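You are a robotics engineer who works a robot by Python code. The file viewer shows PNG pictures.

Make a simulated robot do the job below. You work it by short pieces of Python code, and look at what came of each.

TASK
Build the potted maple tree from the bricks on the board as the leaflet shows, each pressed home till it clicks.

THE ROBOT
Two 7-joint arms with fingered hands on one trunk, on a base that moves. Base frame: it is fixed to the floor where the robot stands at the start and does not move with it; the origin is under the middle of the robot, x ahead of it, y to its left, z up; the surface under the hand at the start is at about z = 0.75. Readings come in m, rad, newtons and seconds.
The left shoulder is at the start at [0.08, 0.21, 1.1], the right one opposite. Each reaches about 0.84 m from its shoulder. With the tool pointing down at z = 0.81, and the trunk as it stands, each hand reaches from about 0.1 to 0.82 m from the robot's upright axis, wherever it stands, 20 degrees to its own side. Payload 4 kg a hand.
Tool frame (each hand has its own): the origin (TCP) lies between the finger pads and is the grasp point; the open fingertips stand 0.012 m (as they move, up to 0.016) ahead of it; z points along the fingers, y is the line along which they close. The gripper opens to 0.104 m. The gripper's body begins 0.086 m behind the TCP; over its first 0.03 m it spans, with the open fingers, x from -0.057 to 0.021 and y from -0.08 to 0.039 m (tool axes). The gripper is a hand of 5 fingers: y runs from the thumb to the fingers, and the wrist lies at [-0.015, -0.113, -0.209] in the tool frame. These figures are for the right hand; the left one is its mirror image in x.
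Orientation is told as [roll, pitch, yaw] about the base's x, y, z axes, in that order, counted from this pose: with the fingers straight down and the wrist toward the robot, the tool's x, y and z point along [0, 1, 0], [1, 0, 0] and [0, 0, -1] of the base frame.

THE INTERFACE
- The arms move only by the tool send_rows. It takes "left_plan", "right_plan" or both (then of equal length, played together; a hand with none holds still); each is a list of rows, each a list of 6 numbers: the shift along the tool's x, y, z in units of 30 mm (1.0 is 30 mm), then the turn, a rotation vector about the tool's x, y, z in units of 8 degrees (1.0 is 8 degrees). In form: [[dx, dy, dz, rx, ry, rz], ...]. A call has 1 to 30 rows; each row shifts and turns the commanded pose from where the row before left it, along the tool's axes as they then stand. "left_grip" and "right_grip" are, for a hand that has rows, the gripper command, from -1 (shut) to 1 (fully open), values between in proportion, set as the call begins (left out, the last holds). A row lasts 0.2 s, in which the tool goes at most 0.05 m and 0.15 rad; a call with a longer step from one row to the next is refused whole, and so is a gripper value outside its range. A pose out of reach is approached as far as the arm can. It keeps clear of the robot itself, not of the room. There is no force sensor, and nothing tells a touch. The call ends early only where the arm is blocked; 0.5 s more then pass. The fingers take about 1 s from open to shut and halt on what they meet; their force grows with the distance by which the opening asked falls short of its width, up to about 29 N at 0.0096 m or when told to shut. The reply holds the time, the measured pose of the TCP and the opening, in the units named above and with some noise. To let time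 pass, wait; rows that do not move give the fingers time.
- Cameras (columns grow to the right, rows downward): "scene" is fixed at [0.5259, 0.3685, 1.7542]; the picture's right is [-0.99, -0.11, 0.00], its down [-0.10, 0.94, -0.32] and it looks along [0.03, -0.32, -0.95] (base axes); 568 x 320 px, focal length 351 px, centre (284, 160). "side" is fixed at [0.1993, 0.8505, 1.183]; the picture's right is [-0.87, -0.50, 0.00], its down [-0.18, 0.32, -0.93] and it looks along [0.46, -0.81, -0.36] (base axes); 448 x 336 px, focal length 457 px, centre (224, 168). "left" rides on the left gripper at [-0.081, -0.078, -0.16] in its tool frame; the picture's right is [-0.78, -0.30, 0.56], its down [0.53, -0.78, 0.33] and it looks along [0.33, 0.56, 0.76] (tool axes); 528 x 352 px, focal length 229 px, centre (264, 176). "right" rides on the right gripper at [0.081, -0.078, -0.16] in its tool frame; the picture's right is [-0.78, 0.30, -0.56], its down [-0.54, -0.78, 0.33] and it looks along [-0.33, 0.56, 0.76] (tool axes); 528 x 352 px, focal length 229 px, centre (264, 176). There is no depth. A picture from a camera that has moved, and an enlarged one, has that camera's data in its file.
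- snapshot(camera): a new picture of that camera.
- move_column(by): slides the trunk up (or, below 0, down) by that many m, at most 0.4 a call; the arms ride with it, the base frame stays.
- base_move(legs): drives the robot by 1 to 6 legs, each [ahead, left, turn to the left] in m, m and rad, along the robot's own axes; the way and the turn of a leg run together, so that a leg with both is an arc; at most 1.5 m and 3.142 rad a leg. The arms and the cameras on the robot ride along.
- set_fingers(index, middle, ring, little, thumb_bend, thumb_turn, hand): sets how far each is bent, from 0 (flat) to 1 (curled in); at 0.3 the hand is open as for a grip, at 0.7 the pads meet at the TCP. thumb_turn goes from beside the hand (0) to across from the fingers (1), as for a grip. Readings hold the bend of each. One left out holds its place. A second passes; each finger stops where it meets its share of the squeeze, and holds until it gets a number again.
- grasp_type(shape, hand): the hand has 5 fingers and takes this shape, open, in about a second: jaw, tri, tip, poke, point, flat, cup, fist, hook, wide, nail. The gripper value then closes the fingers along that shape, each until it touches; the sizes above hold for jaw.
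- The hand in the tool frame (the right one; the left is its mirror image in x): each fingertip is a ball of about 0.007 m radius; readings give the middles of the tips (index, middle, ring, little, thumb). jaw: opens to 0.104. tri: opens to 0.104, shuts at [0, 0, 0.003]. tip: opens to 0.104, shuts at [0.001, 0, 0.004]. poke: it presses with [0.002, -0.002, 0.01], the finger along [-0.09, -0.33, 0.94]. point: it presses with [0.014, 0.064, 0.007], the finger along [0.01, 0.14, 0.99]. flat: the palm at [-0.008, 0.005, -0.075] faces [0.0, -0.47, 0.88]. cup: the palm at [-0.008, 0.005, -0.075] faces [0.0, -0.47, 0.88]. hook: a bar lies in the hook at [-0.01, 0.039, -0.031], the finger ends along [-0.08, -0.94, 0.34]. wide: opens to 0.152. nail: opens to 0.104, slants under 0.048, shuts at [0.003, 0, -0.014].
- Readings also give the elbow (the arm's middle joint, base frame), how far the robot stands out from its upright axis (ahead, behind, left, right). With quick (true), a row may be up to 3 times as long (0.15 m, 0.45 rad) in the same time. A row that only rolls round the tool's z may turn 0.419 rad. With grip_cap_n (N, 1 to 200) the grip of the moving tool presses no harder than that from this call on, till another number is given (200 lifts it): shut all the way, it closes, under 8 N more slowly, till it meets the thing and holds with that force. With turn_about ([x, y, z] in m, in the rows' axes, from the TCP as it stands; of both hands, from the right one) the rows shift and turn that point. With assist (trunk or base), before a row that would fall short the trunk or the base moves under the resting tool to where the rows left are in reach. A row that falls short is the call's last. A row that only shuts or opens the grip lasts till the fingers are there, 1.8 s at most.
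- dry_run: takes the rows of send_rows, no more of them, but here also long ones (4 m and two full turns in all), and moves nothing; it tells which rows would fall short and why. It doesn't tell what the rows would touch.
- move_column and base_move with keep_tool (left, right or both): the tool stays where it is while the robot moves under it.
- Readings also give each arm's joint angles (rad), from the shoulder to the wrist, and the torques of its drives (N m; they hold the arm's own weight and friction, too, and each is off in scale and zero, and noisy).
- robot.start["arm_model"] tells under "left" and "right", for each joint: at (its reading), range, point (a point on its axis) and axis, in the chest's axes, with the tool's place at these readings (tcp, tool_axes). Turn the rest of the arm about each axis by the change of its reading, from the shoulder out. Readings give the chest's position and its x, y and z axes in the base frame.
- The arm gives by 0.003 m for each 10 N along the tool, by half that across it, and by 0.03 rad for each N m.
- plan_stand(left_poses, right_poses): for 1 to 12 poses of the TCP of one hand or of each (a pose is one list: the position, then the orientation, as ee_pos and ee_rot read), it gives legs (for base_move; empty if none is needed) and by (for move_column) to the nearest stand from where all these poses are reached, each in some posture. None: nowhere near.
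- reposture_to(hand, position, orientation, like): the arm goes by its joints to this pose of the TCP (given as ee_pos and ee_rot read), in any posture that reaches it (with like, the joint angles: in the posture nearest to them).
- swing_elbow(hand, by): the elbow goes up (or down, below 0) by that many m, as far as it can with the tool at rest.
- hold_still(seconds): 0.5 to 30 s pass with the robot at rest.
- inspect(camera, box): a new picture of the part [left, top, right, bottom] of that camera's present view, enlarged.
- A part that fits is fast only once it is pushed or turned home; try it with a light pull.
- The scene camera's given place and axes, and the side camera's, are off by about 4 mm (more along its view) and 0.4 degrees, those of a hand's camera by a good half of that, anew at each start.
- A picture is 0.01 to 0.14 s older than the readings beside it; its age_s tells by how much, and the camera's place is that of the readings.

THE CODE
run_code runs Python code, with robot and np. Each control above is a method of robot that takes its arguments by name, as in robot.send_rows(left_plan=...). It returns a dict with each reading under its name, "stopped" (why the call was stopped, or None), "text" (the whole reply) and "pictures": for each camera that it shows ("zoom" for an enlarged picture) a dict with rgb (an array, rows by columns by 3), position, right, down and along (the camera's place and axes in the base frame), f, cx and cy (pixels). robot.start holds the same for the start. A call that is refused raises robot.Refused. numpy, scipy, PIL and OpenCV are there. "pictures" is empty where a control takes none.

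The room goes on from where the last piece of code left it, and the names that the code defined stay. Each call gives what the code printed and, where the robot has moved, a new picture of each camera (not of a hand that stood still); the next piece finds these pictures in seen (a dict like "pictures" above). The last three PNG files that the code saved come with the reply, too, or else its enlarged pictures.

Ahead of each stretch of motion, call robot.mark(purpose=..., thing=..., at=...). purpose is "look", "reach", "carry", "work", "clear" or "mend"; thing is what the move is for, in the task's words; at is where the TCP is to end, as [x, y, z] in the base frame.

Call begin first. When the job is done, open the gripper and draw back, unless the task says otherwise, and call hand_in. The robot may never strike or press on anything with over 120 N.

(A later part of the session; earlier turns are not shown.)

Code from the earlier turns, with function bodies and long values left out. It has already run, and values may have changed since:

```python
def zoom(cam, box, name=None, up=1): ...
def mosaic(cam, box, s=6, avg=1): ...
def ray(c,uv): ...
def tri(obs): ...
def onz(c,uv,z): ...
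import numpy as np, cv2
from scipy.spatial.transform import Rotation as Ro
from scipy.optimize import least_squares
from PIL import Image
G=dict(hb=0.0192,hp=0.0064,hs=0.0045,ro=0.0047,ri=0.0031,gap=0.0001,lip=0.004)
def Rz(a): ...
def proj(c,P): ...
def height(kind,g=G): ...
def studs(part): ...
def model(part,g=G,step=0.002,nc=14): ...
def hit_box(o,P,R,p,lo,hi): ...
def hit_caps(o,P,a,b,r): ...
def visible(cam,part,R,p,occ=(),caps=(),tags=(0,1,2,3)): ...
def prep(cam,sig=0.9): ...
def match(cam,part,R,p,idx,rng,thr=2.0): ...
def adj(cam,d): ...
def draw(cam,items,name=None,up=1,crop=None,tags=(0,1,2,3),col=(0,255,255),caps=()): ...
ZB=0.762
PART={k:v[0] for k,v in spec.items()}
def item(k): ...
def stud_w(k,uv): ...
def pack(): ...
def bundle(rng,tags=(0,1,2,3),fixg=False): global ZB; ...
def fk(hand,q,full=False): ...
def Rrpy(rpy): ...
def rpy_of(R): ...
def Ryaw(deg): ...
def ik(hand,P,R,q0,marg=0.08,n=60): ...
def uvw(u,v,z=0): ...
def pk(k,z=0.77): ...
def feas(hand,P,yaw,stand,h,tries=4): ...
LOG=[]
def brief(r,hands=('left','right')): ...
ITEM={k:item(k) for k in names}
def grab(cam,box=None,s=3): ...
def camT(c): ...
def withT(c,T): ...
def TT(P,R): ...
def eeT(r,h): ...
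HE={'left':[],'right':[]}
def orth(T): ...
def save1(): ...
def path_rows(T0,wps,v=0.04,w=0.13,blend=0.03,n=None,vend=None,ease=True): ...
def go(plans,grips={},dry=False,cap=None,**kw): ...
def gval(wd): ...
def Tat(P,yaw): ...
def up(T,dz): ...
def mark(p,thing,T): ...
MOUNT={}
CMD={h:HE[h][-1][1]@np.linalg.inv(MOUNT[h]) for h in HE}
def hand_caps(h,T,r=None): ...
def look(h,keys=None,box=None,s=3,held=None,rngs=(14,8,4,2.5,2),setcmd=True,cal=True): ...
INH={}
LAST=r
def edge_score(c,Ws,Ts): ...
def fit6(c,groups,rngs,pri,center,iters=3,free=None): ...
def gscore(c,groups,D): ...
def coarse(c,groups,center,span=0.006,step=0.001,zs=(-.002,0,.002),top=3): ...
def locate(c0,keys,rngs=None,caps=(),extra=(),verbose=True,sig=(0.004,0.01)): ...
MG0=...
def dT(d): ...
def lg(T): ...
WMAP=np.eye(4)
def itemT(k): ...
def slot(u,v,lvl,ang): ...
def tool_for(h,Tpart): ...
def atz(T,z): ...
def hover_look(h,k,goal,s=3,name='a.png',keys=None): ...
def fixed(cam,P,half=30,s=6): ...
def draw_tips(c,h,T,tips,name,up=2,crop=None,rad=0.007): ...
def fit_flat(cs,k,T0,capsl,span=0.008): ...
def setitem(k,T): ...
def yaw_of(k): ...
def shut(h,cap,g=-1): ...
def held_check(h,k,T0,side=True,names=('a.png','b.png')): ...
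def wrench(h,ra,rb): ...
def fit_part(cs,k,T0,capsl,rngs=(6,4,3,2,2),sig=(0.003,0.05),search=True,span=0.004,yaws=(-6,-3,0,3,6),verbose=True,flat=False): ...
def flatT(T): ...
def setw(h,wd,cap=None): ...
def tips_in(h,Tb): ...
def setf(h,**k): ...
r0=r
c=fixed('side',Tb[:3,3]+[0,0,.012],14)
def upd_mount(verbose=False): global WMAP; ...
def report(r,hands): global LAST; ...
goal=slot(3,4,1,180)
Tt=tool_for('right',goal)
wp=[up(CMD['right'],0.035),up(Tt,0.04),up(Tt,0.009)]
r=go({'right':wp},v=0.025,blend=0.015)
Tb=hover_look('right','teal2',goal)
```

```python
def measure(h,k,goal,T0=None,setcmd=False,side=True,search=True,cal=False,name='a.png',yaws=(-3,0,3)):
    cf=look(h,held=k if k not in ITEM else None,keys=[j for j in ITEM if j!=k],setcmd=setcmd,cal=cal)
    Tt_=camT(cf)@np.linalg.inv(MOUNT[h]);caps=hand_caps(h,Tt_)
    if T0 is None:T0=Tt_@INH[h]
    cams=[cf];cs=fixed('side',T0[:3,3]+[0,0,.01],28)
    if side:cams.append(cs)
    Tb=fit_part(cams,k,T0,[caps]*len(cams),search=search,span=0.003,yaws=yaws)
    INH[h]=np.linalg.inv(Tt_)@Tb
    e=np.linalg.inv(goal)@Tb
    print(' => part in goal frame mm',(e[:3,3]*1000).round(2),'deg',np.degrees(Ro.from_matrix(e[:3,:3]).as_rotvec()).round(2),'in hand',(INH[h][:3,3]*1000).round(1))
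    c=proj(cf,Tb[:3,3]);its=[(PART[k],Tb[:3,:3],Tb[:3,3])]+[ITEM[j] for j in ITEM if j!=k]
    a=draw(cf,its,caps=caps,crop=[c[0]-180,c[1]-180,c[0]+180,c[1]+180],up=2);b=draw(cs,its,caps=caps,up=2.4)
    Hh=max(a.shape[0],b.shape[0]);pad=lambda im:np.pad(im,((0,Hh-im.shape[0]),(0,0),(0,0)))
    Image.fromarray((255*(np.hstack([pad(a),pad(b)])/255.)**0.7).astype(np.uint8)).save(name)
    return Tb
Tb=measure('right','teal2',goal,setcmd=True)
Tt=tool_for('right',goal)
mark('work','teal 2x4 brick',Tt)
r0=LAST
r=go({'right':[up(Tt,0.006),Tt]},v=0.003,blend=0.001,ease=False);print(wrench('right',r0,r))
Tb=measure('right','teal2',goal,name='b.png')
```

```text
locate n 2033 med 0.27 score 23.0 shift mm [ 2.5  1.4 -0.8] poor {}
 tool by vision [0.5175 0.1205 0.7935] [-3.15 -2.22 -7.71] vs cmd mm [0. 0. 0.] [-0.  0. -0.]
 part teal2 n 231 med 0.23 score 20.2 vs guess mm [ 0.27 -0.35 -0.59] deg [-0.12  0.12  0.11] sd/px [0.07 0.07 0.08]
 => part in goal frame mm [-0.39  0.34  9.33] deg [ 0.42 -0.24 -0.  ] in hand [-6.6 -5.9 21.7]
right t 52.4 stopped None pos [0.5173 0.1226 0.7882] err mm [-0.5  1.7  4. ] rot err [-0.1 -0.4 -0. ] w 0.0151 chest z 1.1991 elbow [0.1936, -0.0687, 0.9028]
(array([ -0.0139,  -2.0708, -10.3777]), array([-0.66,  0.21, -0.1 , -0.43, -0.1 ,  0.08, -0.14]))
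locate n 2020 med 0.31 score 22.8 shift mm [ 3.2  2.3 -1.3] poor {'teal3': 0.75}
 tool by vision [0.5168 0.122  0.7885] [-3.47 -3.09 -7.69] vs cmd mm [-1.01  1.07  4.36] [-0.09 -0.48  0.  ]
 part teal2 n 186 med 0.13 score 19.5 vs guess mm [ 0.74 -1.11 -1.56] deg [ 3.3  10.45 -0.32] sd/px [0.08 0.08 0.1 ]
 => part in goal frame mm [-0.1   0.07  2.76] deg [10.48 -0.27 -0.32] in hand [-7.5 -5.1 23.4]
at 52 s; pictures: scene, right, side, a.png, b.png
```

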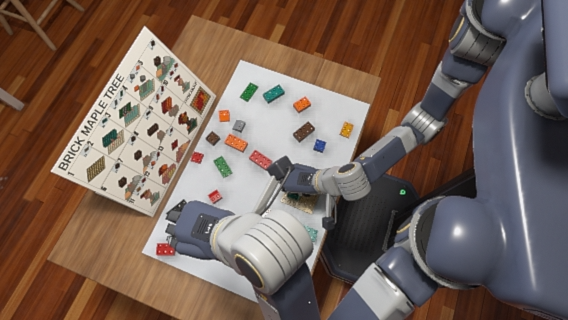

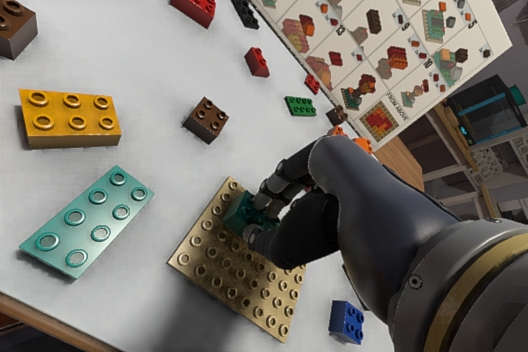

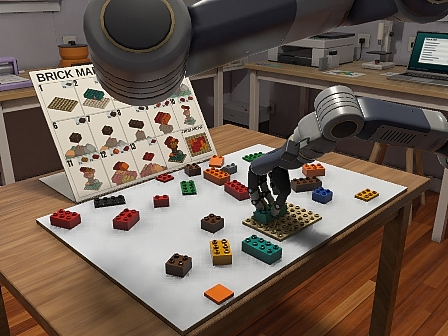

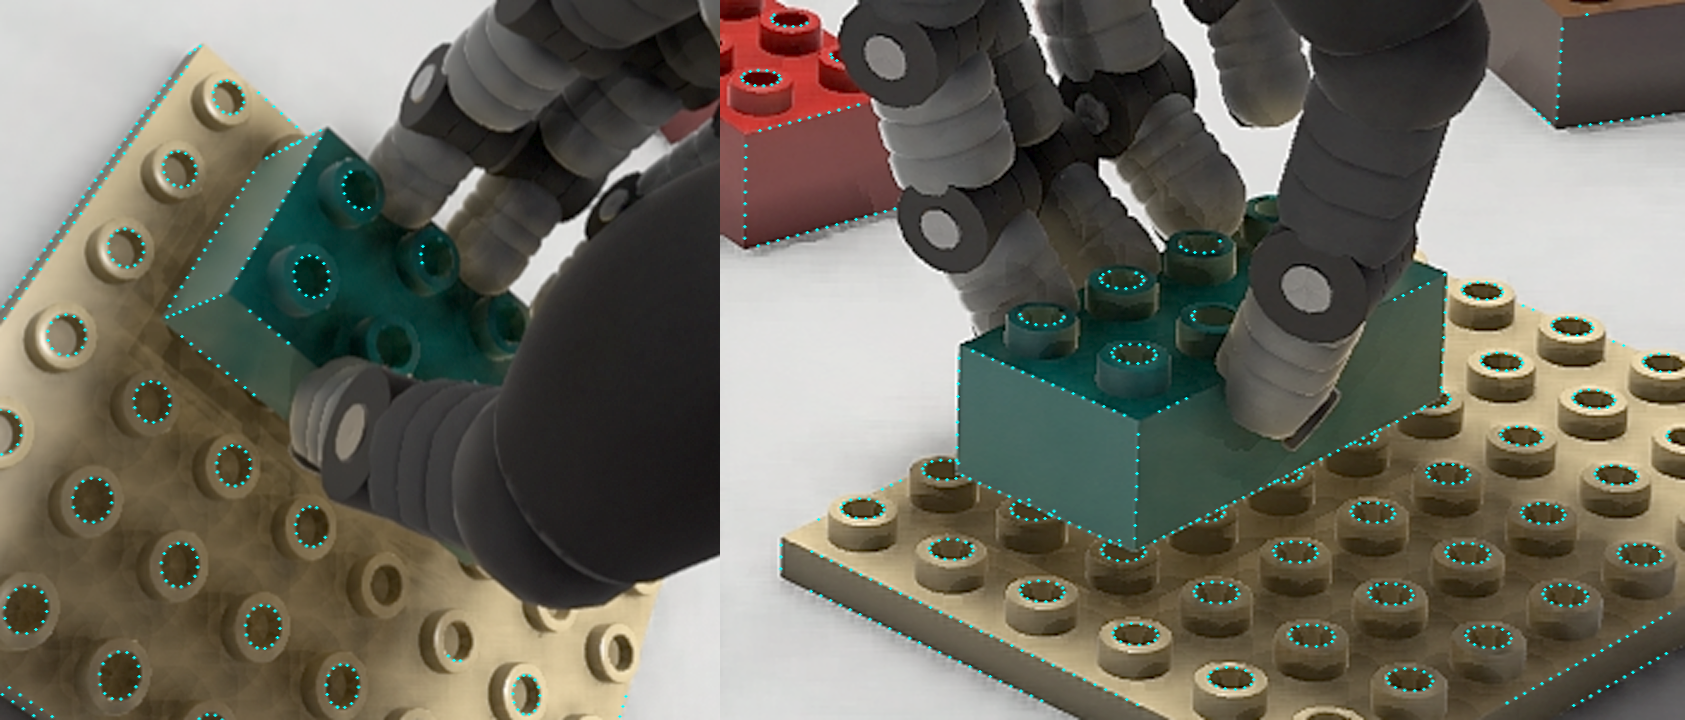

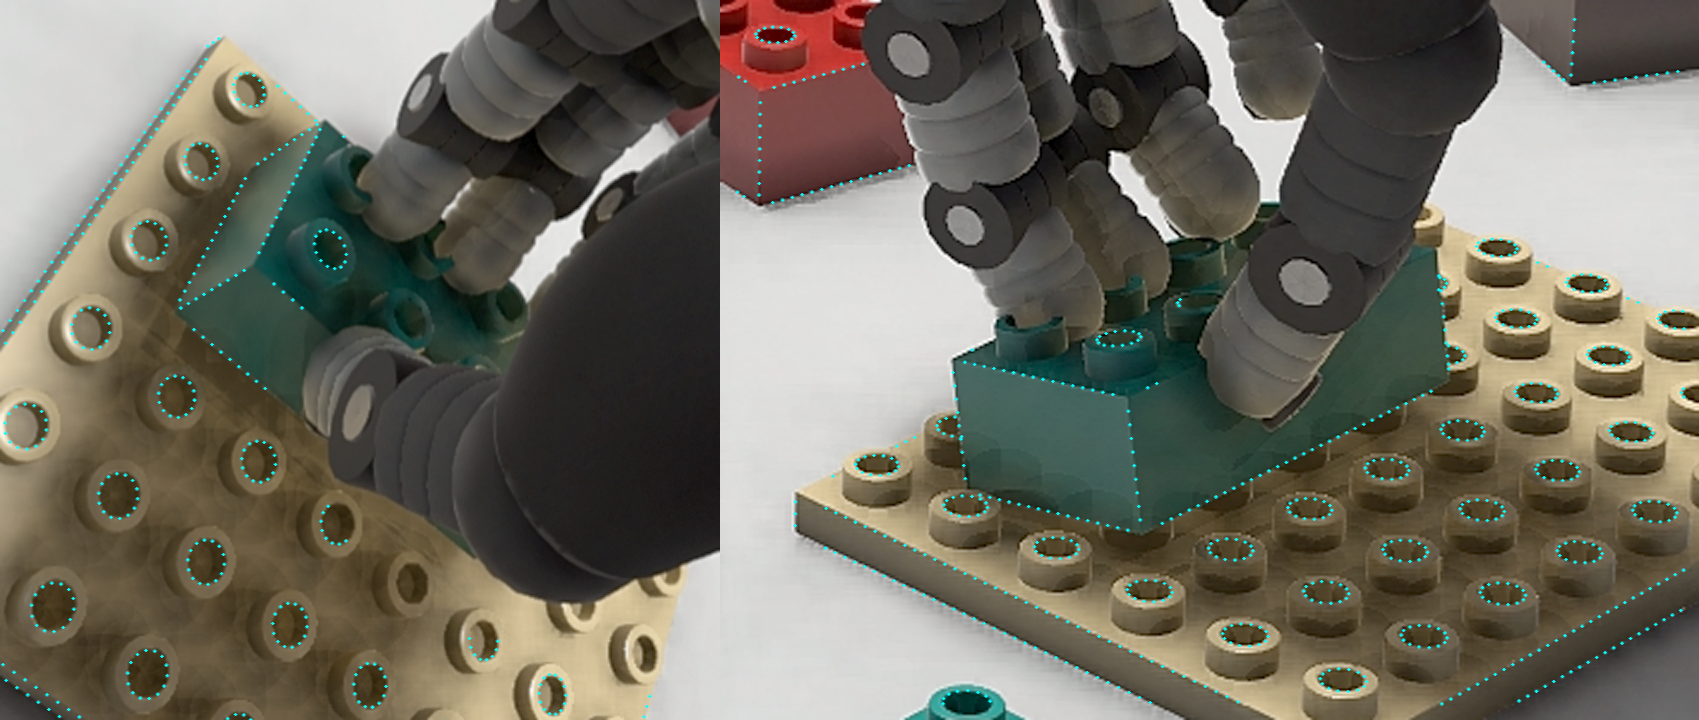

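```python
mark('clear','teal 2x4 brick',up(CMD['right'],0.02))
r=go({'right':[up(CMD['right'],0.005)]},v=0.005,ease=False)
Tb=measure('right','teal2',goal,name='a.png')
r=setw('right',0.042)
Tb=measure('right','teal2',goal,T0=up(goal,0.0015),name='b.png')
```

```text
right t 53.0 stopped None pos [0.5162 0.1226 0.7923] err mm [-1.6  1.7  3.1] rot err [ 0.  -0.2  0.2] w 0.0139 chest z 1.1991 elbow [0.194, -0.0671, 0.9038]
locate n 1844 med 0.35 score 18.6 shift mm [ 2.4  0.9 -1.4] poor {'base': 1.33, 'brownC': 1.08}
 tool by vision [0.519  0.1207 0.7914] [-3.06 -3.27 -7.91] vs cmd mm [ 1.2  -0.16  2.24] [ 0.3  -0.72 -0.19]
 part teal2 n 214 med 0.18 score 19.5 vs guess mm [-0.45 -0.46 -3.11] deg [-0.91 -0.98  2.27] sd/px [0.07 0.08 0.09]
 => part in goal frame mm [-1.04 -2.13  2.46] deg [9.17 0.07 1.74] in hand [-7.9 -5.7 26.5]
right t 54.6 stopped None pos [0.5174 0.1214 0.7891] err mm [-0.4  0.5 -0.1] rot err [-0.3 -0.1 -0. ] w 0.0428 chest z 1.199 elbow [0.1907, -0.0653, 0.9045]
[[0.0057, 0.0281, 0.0042], [-0.0107, 0.0275, 0.0036], [0.0002, -0.0298, 0.0033]] [0.54, 0.54, 0.54, 0.54, 0.53, 1.0] [-0.71, 9.28, -0.32, 5.03, -0.6, 0.34, -0.05]
locate n 1794 med 0.33 score 19.9 shift mm [ 2.8  2.1 -1.2] poor {'base': 1.48, 'teal3': 0.84}
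 tool by vision [0.5176 0.1203 0.7887] [-3.6  -2.73 -7.76] vs cmd mm [-0.26 -0.6  -0.47] [-0.16 -0.11 -0.07]
 part teal2 n 289 med 0.2 score 19.1 vs guess mm [ 1.15 -1.5   0.51] deg [-3.15 -0.4   1.48] sd/px [0.08 0.08 0.09]
 => part in goal frame mm [-1.11 -1.53  2.01] deg [-1.27  2.91  1.48] in hand [-7.1 -4.5 24.3]
at 55 s; pictures: scene, right, side, a.png, b.png
```

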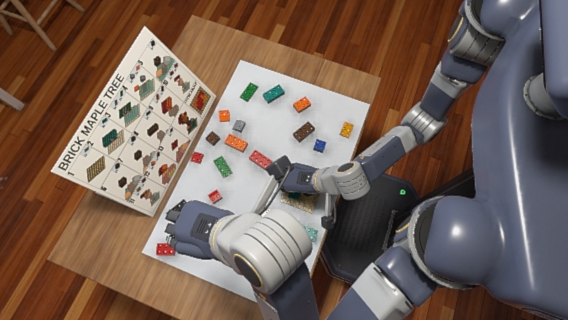

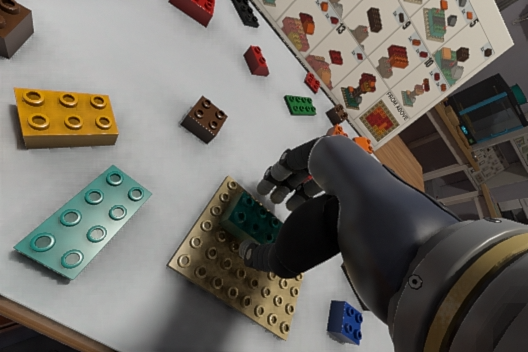

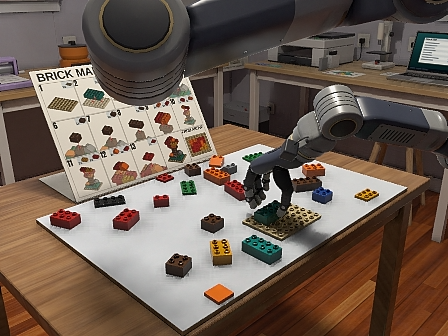

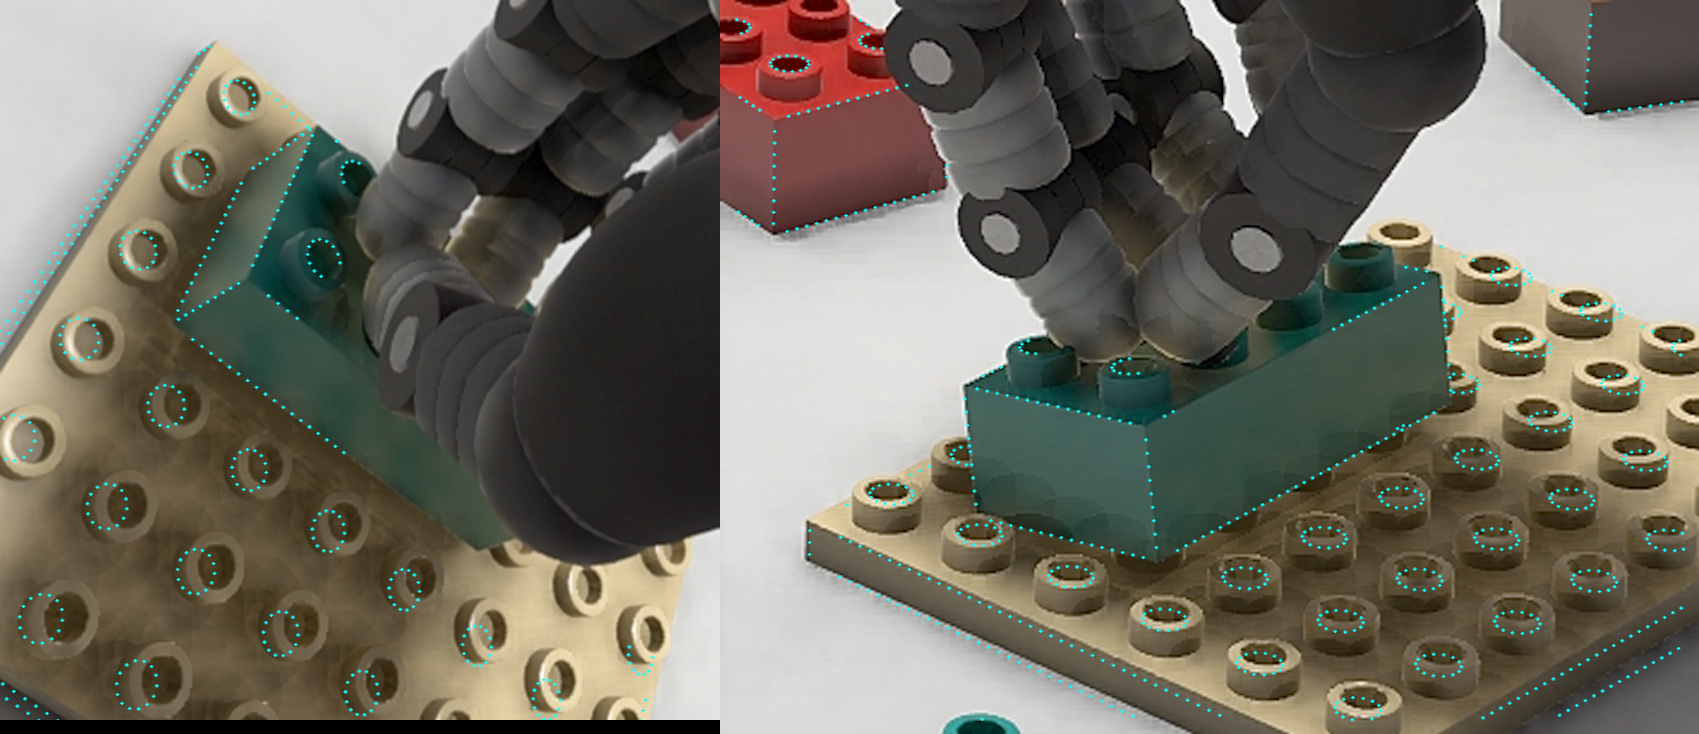

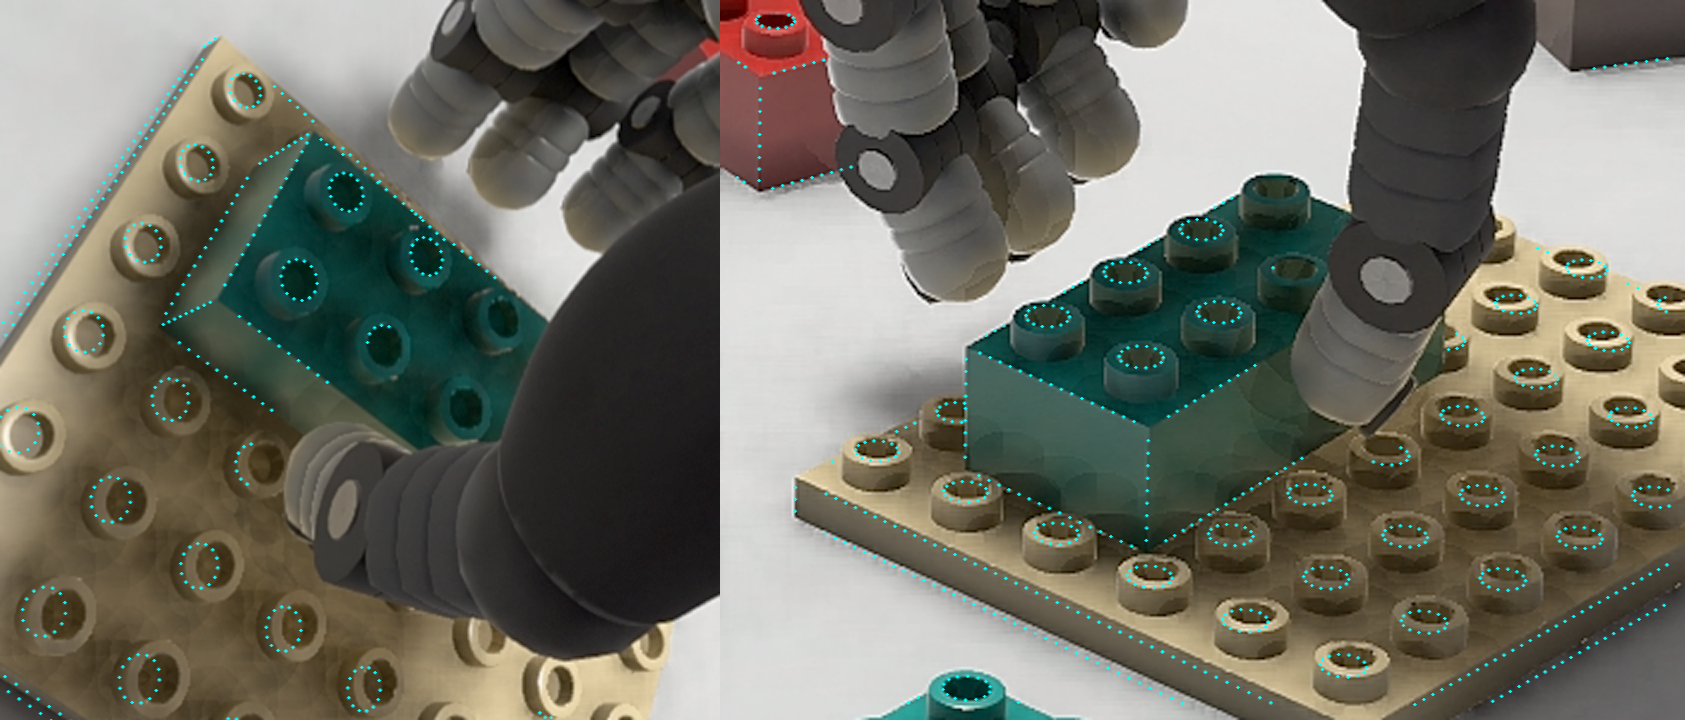

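```python
BUILT={}   # part -> pose relative to the base plate
def set_base(T):
    setitem('base',T)
    for k,Trel in BUILT.items():setitem(k,T@Trel)
def fit_struct(cams,capsl,extra=(),verbose=True,flat=True,span=0.003):
    keys=['base']+list(BUILT);T0=itemT('base');cen=T0[:3,3]
    def groups():
        out=[]
        for c,cp in zip(cams,capsl):
            g=[]
            for k in keys:
                pt,R,p=ITEM[k];occ=[ITEM[j] for j in ITEM if j!=k and np.linalg.norm(ITEM[j][2]-p)<0.25]+list(extra)
                i=visible(c,pt,R,p,occ,cp)
                if len(i)>3:g.append((pt,R,p,i))
            out.append(g)
        return out
    pri=1/np.array([0.01,0.01,1e-7,1e-7,1e-7,0.2]) if flat else 1/np.array([0.01,0.01,0.003,0.03,0.03,0.2])
    G0=groups();best=None
    starts=[np.eye(4)]
    for a in(-2,0,2):
        Ry=Rz(np.radians(a));S=TT(cen-Ry@cen,Ry)
        for t in coarse(cams[0],[(pt,Ry@R,Ry@(p-cen)+cen,i) for pt,R,p,i in G0[0]],cen,span=span,zs=(0,),top=1):starts.append(TT(t,np.eye(3))@S)
    for S in starts:
        D,r,_=fit6(cams,[[(pt,S[:3,:3]@R,S[:3,:3]@p+S[:3,3],i) for pt,R,p,i in g] for g in G0],(6,4,3,2),pri,cen)
        D=D@S;s=np.mean([gscore(c,g,D) for c,g in zip(cams,G0) if g])
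        if best is None or s>best[0]:best=(s,D)
    set_base(best[1]@T0)
    D,r,sd=fit6(cams,groups(),(2,2),pri,cen);T=D@itemT('base');set_base(T)
    if verbose:print(' base n',len(r),'med',np.median(np.abs(r)).round(2),'score',round(float(best[0]),1),'moved mm',((T[:3,3]-T0[:3,3])*1000).round(2),'deg',np.degrees(Ro.from_matrix(T[:3,:3]@T0[:3,:3].T).as_rotvec()).round(2))
def measure(h,k,sl,T0=None,setcmd=False,side=True,search=True,cal=False,name='a.png',yaws=(-3,0,3),held=True):
    loose=[j for j in ITEM if j!=k and j!='base' and j not in BUILT]
    cf=look(h,held=k if held else None,keys=loose if len(loose)>7 else None,setcmd=setcmd,cal=cal)
    Tt_=camT(cf)@np.linalg.inv(MOUNT[h]);caps=hand_caps(h,Tt_)
    if T0 is None:T0=Tt_@INH[h]
    cs=fixed('side',(T0[:3,3]+ITEM['base'][2])/2+[0,0,.01],48,5)
    cams=[cf,cs] if side else [cf]
    fit_struct(cams,[caps]*len(cams),extra=[(PART[k],T0[:3,:3],T0[:3,3])])
    Tb=fit_part(cams,k,T0,[caps]*len(cams),search=search,span=0.003,yaws=yaws)
    if held:INH[h]=np.linalg.inv(Tt_)@Tb
    e=np.linalg.inv(slot(*sl))@Tb
    print(' => part in goal frame mm',(e[:3,3]*1000).round(2),'deg',np.degrees(Ro.from_matrix(e[:3,:3]).as_rotvec()).round(2),'in hand',((np.linalg.inv(Tt_)@Tb)[:3,3]*1000).round(1))
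    c=proj(cf,Tb[:3,3]);its=[(PART[k],Tb[:3,:3],Tb[:3,3])]+[ITEM[j] for j in ITEM if j!=k]
    a=draw(cf,its,caps=caps,crop=[c[0]-180,c[1]-180,c[0]+180,c[1]+180],up=2);b=draw(cs,its,caps=caps,up=1.7)
    Hh=max(a.shape[0],b.shape[0]);pad=lambda im:np.pad(im,((0,Hh-im.shape[0]),(0,0),(0,0)))
    Image.fromarray((255*(np.hstack([pad(a),pad(b)])/255.)**0.7).astype(np.uint8)).save(name)
    return Tb
SL={'teal2':(3,4,1,180)}
Tb=measure('right','teal2',SL['teal2'],T0=Tb,setcmd=True)
```

```text
locate n 1403 med 0.29 score 23.2 shift mm [ 2.8  2.  -1.1] poor {}
 tool by vision [0.5176 0.1202 0.7888] [-3.6  -2.71 -7.75] vs cmd mm [-0.26 -0.65 -0.38] [-0.16 -0.09 -0.06]
 base n 1221 med 0.18 score 22.7 moved mm [ 1.4  -1.99 -0.  ] deg [-0.   -0.    1.36]
 part teal2 n 288 med 0.18 score 19.3 vs guess mm [ 0.05 -0.12 -0.04] deg [0.02 0.01 0.01] sd/px [0.09 0.08 0.11]
 => part in goal frame mm [-0.07 -0.09  1.97] deg [-1.23  2.91  0.13] in hand [-7.2 -4.5 24.5]
at 55 s; pictures: a.png
```

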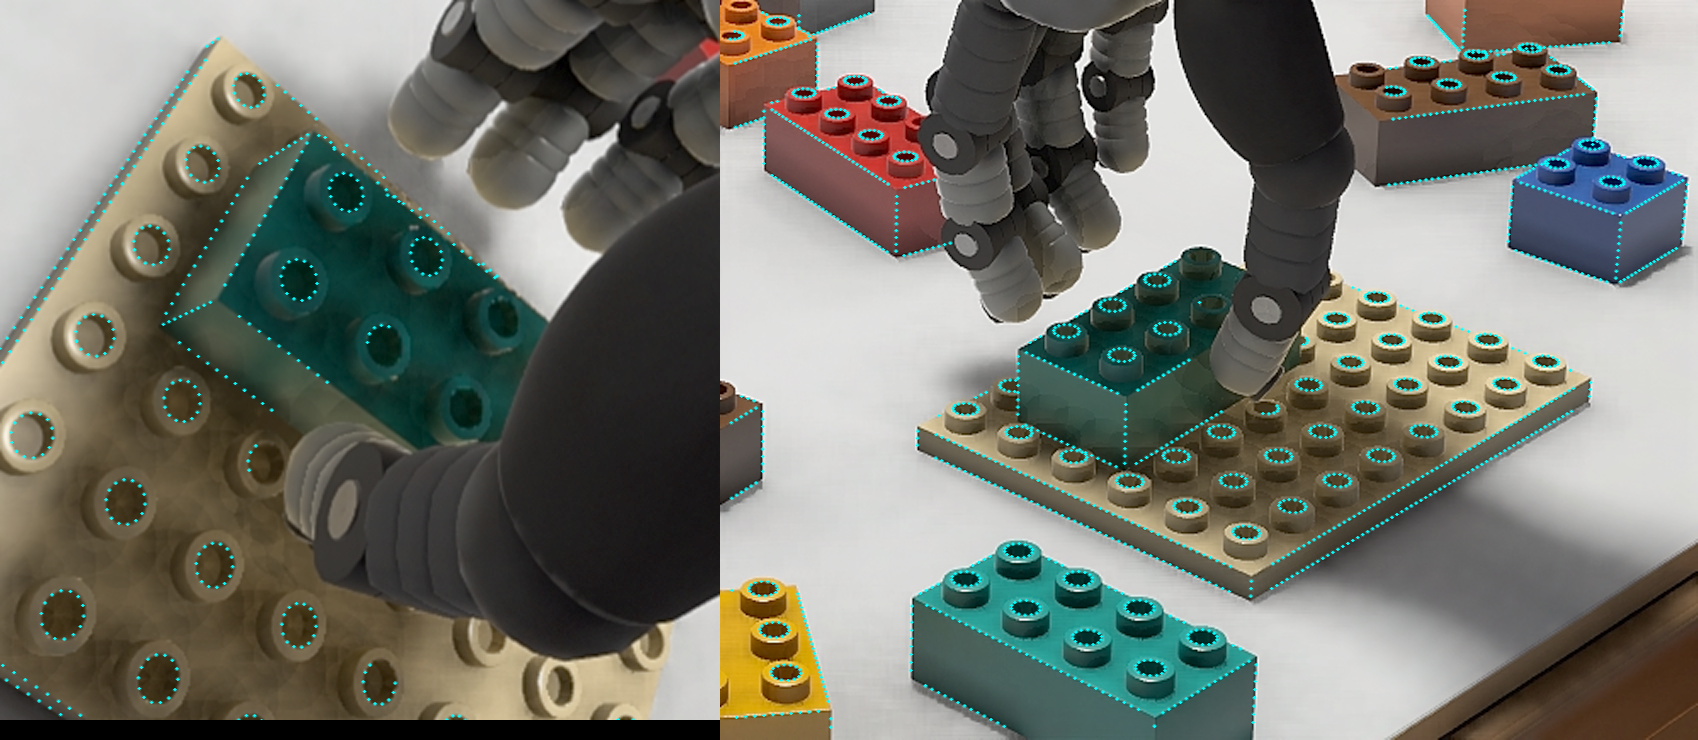

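```python
def vyaw(): 
    R=ITEM['base'][1];return np.degrees(np.arctan2(R[1,0],R[0,0]))-90
goal=slot(*SL['teal2']);ztop=goal[2,3]+G['hb']
Tp=Tat(np.r_[goal[:2,3],ztop],vyaw());Tp[:3,3]+=0.003*Tp[:3,0]
mark('work','teal 2x4 brick',up(Tp,0.006))
r=go({'right':[up(CMD['right'],0.012),up(Tp,0.022)]},v=0.012,blend=0.004)
r=setw('right',0.004);r0=r
for dz in (0.006,0.001):
    r=go({'right':[up(Tp,dz)]},v=0.005,ease=False);print(wrench('right',r0,r),np.array(r['right_fingertips'])[[0,1,2,4]].tolist())
    Tb=measure('right','teal2',SL['teal2'],T0=up(slot(*SL['teal2']),0.001),name='a.png' if dz>0.003 else 'b.png')
```

```text
right t 56.0 stopped None pos [0.5127 0.1159 0.8025] err mm [-1.   0.8 -0.9] rot err [ 0.1  0.2 -0.1] w 0.0432 chest z 1.1991 elbow [0.1962, -0.0632, 0.9019]
right t 58.1 stopped None pos [0.5127 0.1158 0.8024] err mm [-1.   0.7 -1. ] rot err [ 0.1  0.2 -0.1] w 0.0045 chest z 1.1991 elbow [0.1962, -0.0632, 0.9019]
[[0.0063, 0.0067, 0.0032], [-0.0107, 0.0075, 0.0039], [-0.0003, -0.006, 0.0023]] [0.71, 0.7, 0.68, 0.68, 0.68, 1.0] [-0.25, 9.51, -0.49, 4.53, -0.49, 0.48, -0.04]
right t 59.4 stopped None pos [0.5149 0.1185 0.7958] err mm [1.2 3.4 8.4] rot err [ 0.2 -0.7 -0.1] w 0.005 chest z 1.1994 elbow [0.192, -0.0649, 0.8992]
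(array([ -0.6697,   0.6381, -14.8233]), array([-0.92, -0.8 ,  0.46,  0.42, -0.02, -0.04,  0.13])) [[0.0063, 0.0067, 0.0032], [-0.0109, 0.0082, 0.0019], [-0.0279, 0.0106, 0.0008], [-0.0011, -0.0082, 0.0014]]
locate n 1496 med 0.27 score 23.5 shift mm [ 2.8  1.7 -1.4] poor {'teal3': 0.81}
 tool by vision [0.5148 0.1166 0.7949] [  0.41  -0.45 -15.01] vs cmd mm [0.97 1.57 7.43] [ 0.28 -0.54 -0.01]
 base n 1264 med 0.2 score 23.0 moved mm [ 0.05  0.04 -0.  ] deg [-0. -0.  0.]
 part teal2 n 288 med 0.23 score 19.0 vs guess mm [-0.02  0.12 -0.9 ] deg [-0.01  0.08 -0.13] sd/px [0.07 0.07 0.09]
 => part in goal frame mm [0.06 0.08 0.1 ] deg [ 0.07  0.03 -0.14] in hand [-4.9 -0.8 32.1]
right t 60.1 stopped None pos [0.5156 0.119  0.7937] err mm [ 1.9  3.9 11.3] rot err [ 0.6 -0.8 -0.1] w 0.004 chest z 1.1993 elbow [0.1919, -0.0671, 0.9038]
(array([ -0.2601,   2.0323, -23.3051]), array([-0.73, -1.68,  0.26,  0.9 ,  0.06,  0.02,  0.09])) [[0.005, 0.0052, 0.0029], [-0.0117, 0.0066, 0.0019], [-0.0278, 0.0045, 0.0003], [-0.0015, -0.0088, 0.0038]]
locate n 1518 med 0.26 score 23.6 shift mm [ 3.4  1.3 -0.1] poor {'teal3': 0.79}
 tool by vision [0.5155 0.1168 0.7948] [  0.75  -0.71 -15.09] vs cmd mm [ 1.72  1.76 12.39] [ 0.54 -0.88 -0.08]
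 base n 1275 med 0.21 score 22.9 moved mm [-0.02  0.01 -0.  ] deg [-0.   -0.    0.01]
 part teal2 n 282 med 0.26 score 19.2 vs guess mm [-0.03  0.06 -0.98] deg [ 0.06  0.09 -0.09] sd/px [0.07 0.07 0.09]
 => part in goal frame mm [0.04 0.02 0.02] deg [ 0.1  -0.04 -0.09] in hand [-5.5 -1.6 32.1]
at 60 s; pictures: scene, right, side, a.png, b.png
```

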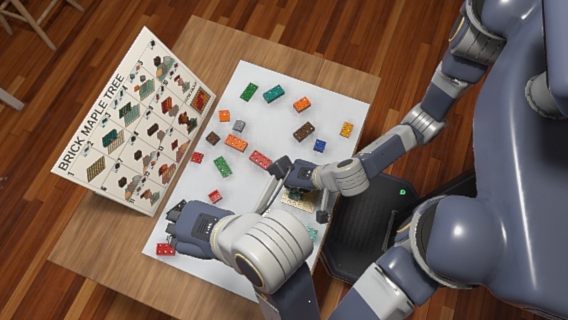

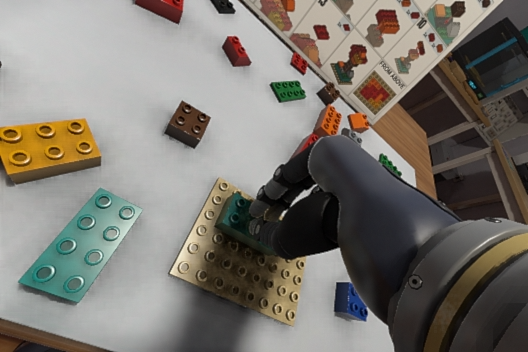

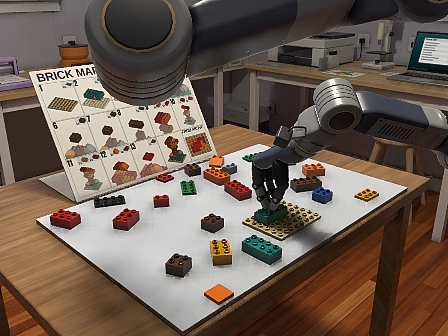

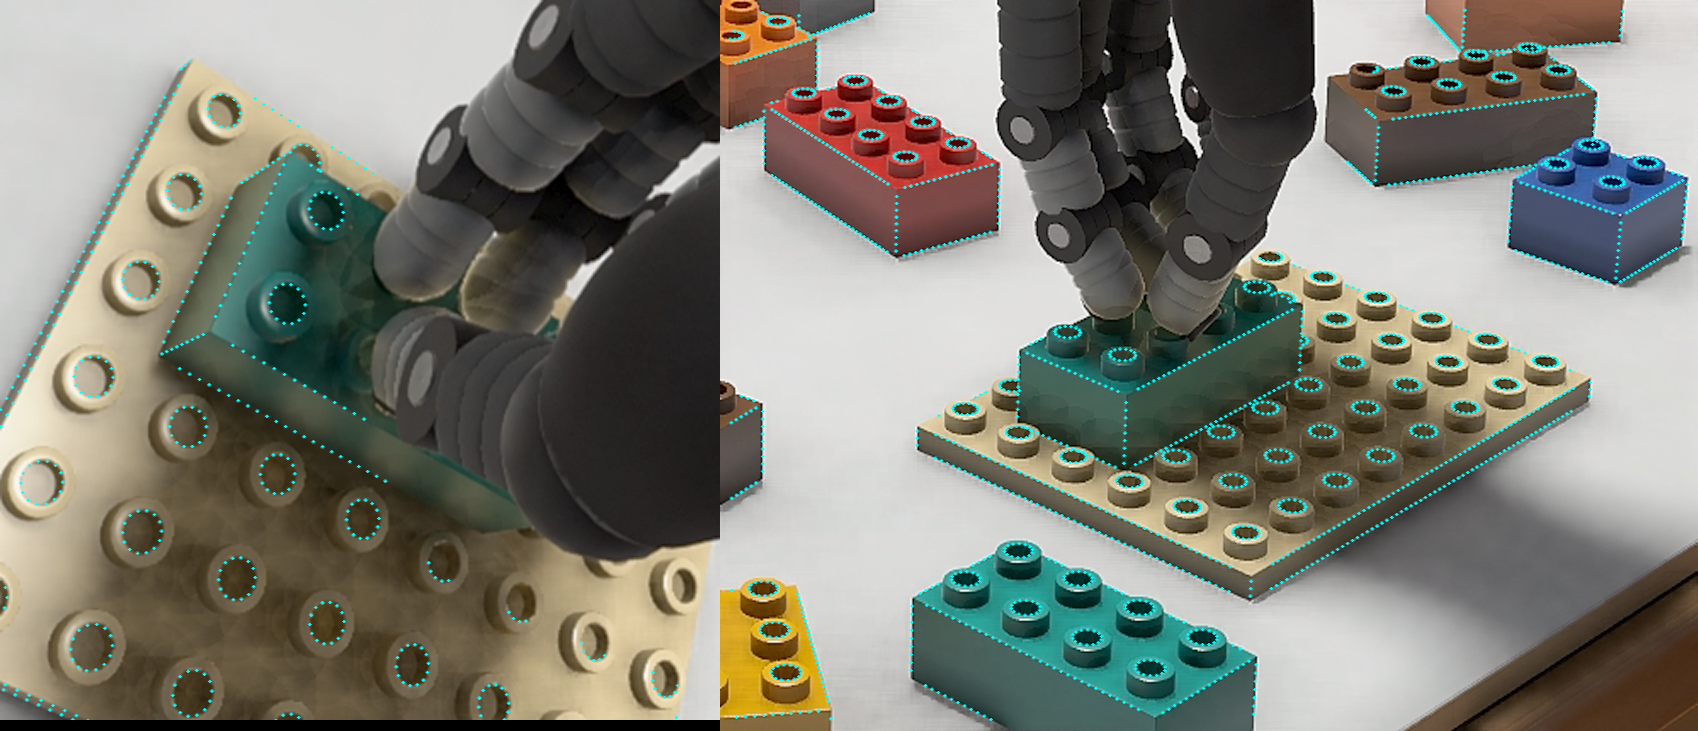

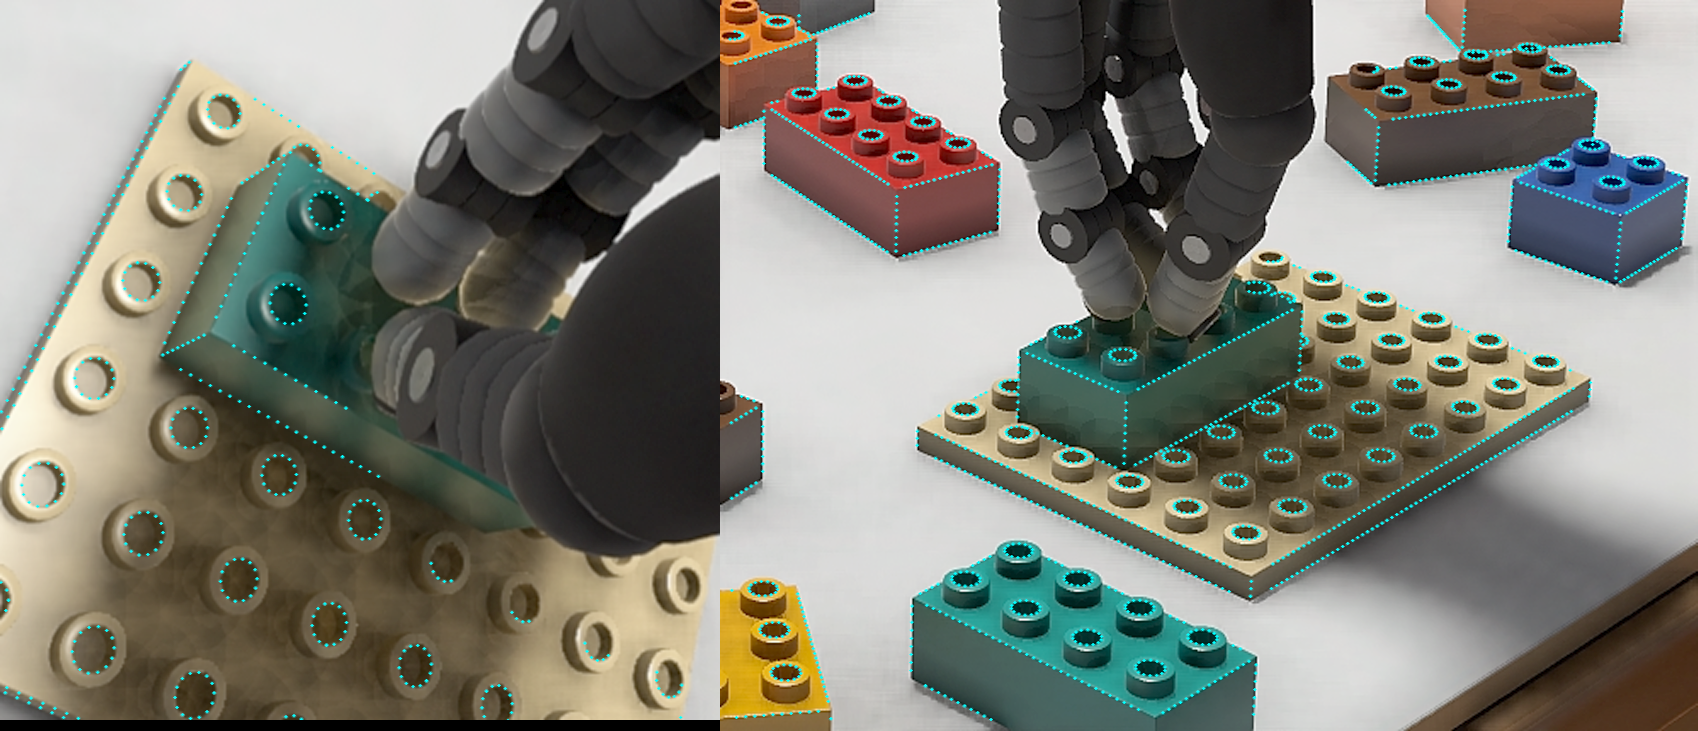

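```python
def built(k):
    BUILT[k]=np.linalg.inv(itemT('base'))@slot(*SL[k]);setitem(k,slot(*SL[k]))
def shape(h,s):
    r=robot.grasp_type(shape=s,hand=h);LOG.append(r);report(r,[h]);return r
SL.update(teal1=(3,2,1,180),teal3=(6,3,1,90))
Tg=Tat(np.r_[ITEM['teal1'][2][:2],ZB+0.0208],yaw_of('teal1'))
mark('clear','teal 2x4 brick',up(CMD['right'],0.055))
r=go({'right':[up(CMD['right'],0.055)]},v=0.025)
Tb=measure('right','teal2',SL['teal2'],T0=slot(*SL['teal2']),held=False,setcmd=True,cal=True)
built('teal2')
mark('reach','teal 2x4 brick',Tg)
r=shape('right','tri')
r=go({'right':[up(Tg,0.055),Tg]},grips={'right':gval(0.078)},v=0.035,blend=0.02);r0=r
def pre_grip(h,k,name='b.png'):
    cf=look(h,keys=[j for j in ITEM if j!=k]);caps=hand_caps(h,CMD[h])
    cs=fixed('side',ITEM[k][2]+[0,0,.01],25)
    T=fit_part([cf,cs],k,itemT(k),[caps,caps],flat=True,yaws=(0,),span=0.002);setitem(k,T)
    print(' part in hand mm',((np.linalg.inv(CMD[h])@T)[:3,3]*1000).round(1));tips_in(h,T)
    return T
Tb=pre_grip('right','teal1')
```

```text
right t 61.4 stopped None pos [0.513  0.1171 0.838 ] err mm [-0.7  2.   0.6] rot err [0.2 0.2 0.1] w 0.0047 chest z 1.2003 elbow [0.2005, -0.0447, 0.9079]
locate n 2005 med 0.27 score 23.4 shift mm [ 3.1  1.2 -0.1] poor {'teal3': 0.87}
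 tool by vision [0.5132 0.1166 0.8374] [  0.05   0.19 -15.01] vs cmd mm [-0.57  1.53 -0.07] [ 0.09  0.17 -0.01]
 base n 1399 med 0.18 score 23.0 moved mm [0.08 0.05 0.  ] deg [-0.   -0.   -0.05]
 part teal2 n 454 med 0.2 score 20.9 vs guess mm [0.01 0.05 0.08] deg [-0.03  0.12 -0.11] sd/px [0.04 0.06 0.06]
 => part in goal frame mm [-0.01  0.08  0.08] deg [ 0.1   0.06 -0.06] in hand [-4.3  1.2 74.6]
right t 62.3 stopped None pos [0.5129 0.1167 0.8379] err mm [-0.3  0.1  0.5] rot err [0.1 0.1 0.1] w 0.0994 chest z 1.2003 elbow [0.198, -0.0485, 0.9063]
right t 65.3 stopped None pos [ 0.6159 -0.1912  0.7792] err mm [ 0.4 -0.1  2.1] rot err [ 0.1  0.1 -0. ] w 0.0786 chest z 1.2002 elbow [0.3111, -0.0868, 0.9281]
locate n 1702 med 0.29 score 23.0 shift mm [0.6 0.1 0.4] poor {'orange23': 0.74}
 tool by vision [ 0.6157 -0.1911  0.7786] [ 0.17 -0.01 40.7 ] vs cmd mm [ 0.18 -0.02  1.52] [ 0.14  0.1  -0.01]
 part teal1 n 450 med 0.18 score 23.0 vs guess mm [-0.01  0.09  0.  ] deg [-0.   -0.   -0.02] sd/px [0.03 0.03 0.  ]
 part in hand mm [ 0.1 -0.1 22.3]
 tips in part frame mm [[45.7, 9.1, 18.0], [45.9, -8.4, 18.1], [-48.2, -0.0, 19.4]]
at 65 s; pictures: scene, right, side, a.png
```

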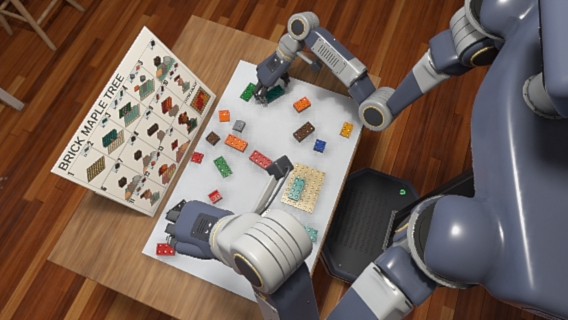

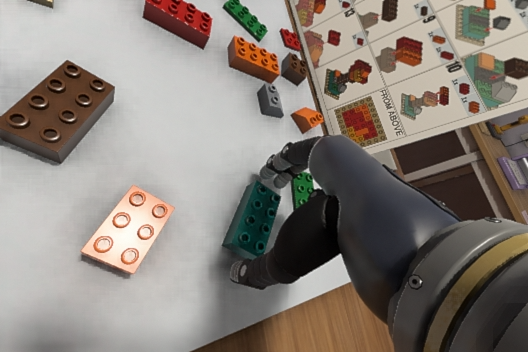

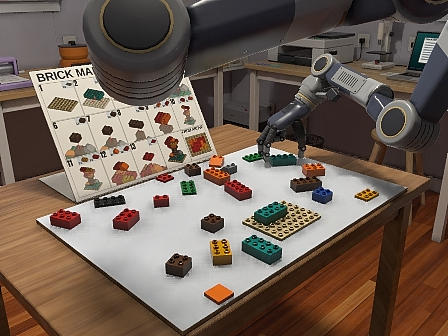

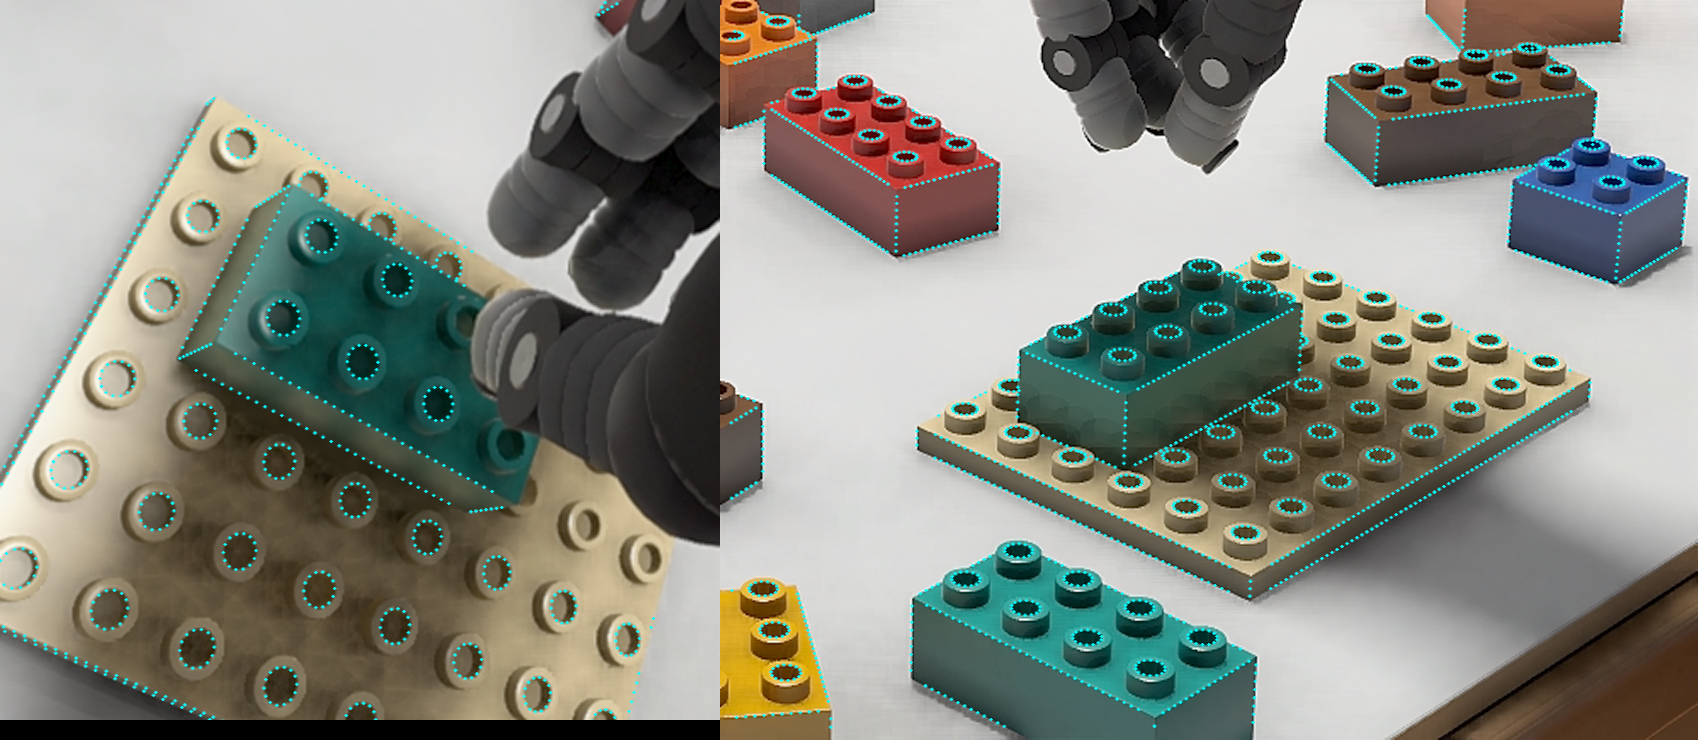

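```python
def close_at(h,T,cap,g=-1,n=5):
    rows,_=path_rows(CMD[h],[T],n=1,ease=False)
    r=robot.send_rows(**{h+'_plan':rows+[[0]*6]*n,h+'_grip':g,'grip_cap_n':cap});LOG.append(r);CMD[h]=T.copy();report(r,[h]);print(np.array(r[h+'_fingertips'])[[0,1,4]].tolist(),r[h+'_bend']);return r
r=close_at('right',up(CMD['right'],-0.0017),10);print(wrench('right',r0,r))
Tb=held_check('right','teal1',Tb);tips_in('right',Tb)
```

```text
right t 67.0 stopped None pos [ 0.6182 -0.1905  0.7826] err mm [2.5 0.6 5.7] rot err [-0.1 -0.6 -0. ] w 0.0481 chest z 1.1991 elbow [0.31, -0.086, 0.9254]
[[0.0093, 0.0317, 0.0035], [-0.0084, 0.0295, 0.0046], [0.0006, -0.0314, 0.0029]] [0.51, 0.52, 0.95, 0.96, 0.51, 1.0]
(array([-0.5954,  3.7708, -8.0128]), array([ 0.55, -0.19,  0.3 , -0.18,  0.14,  0.  ,  0.01]))
locate n 1715 med 0.3 score 23.1 shift mm [ 0.5 -1.1 -0.7] poor {}
 tool by vision [ 0.6184 -0.1895  0.7821] [-0.19 -0.49 40.7 ] vs cmd mm [2.73 1.61 5.18] [ 0.04 -0.59 -0.  ]
 part teal1 n 314 med 0.17 score 22.1 vs guess mm [-0.05 -0.06  0.02] deg [-0.04  0.02 -0.03] sd/px [0.05 0.04 0.05]
 in hand mm [ 0.83 -3.49 25.75]  part z-ZB 0.02 tilt [0.02 0.04]
 tips in part frame mm [[35.0, 8.6, 22.5], [32.8, -9.1, 21.5], [-28.1, -0.2, 22.6]]
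at 67 s; pictures: scene, right, side, a.png, b.png
```

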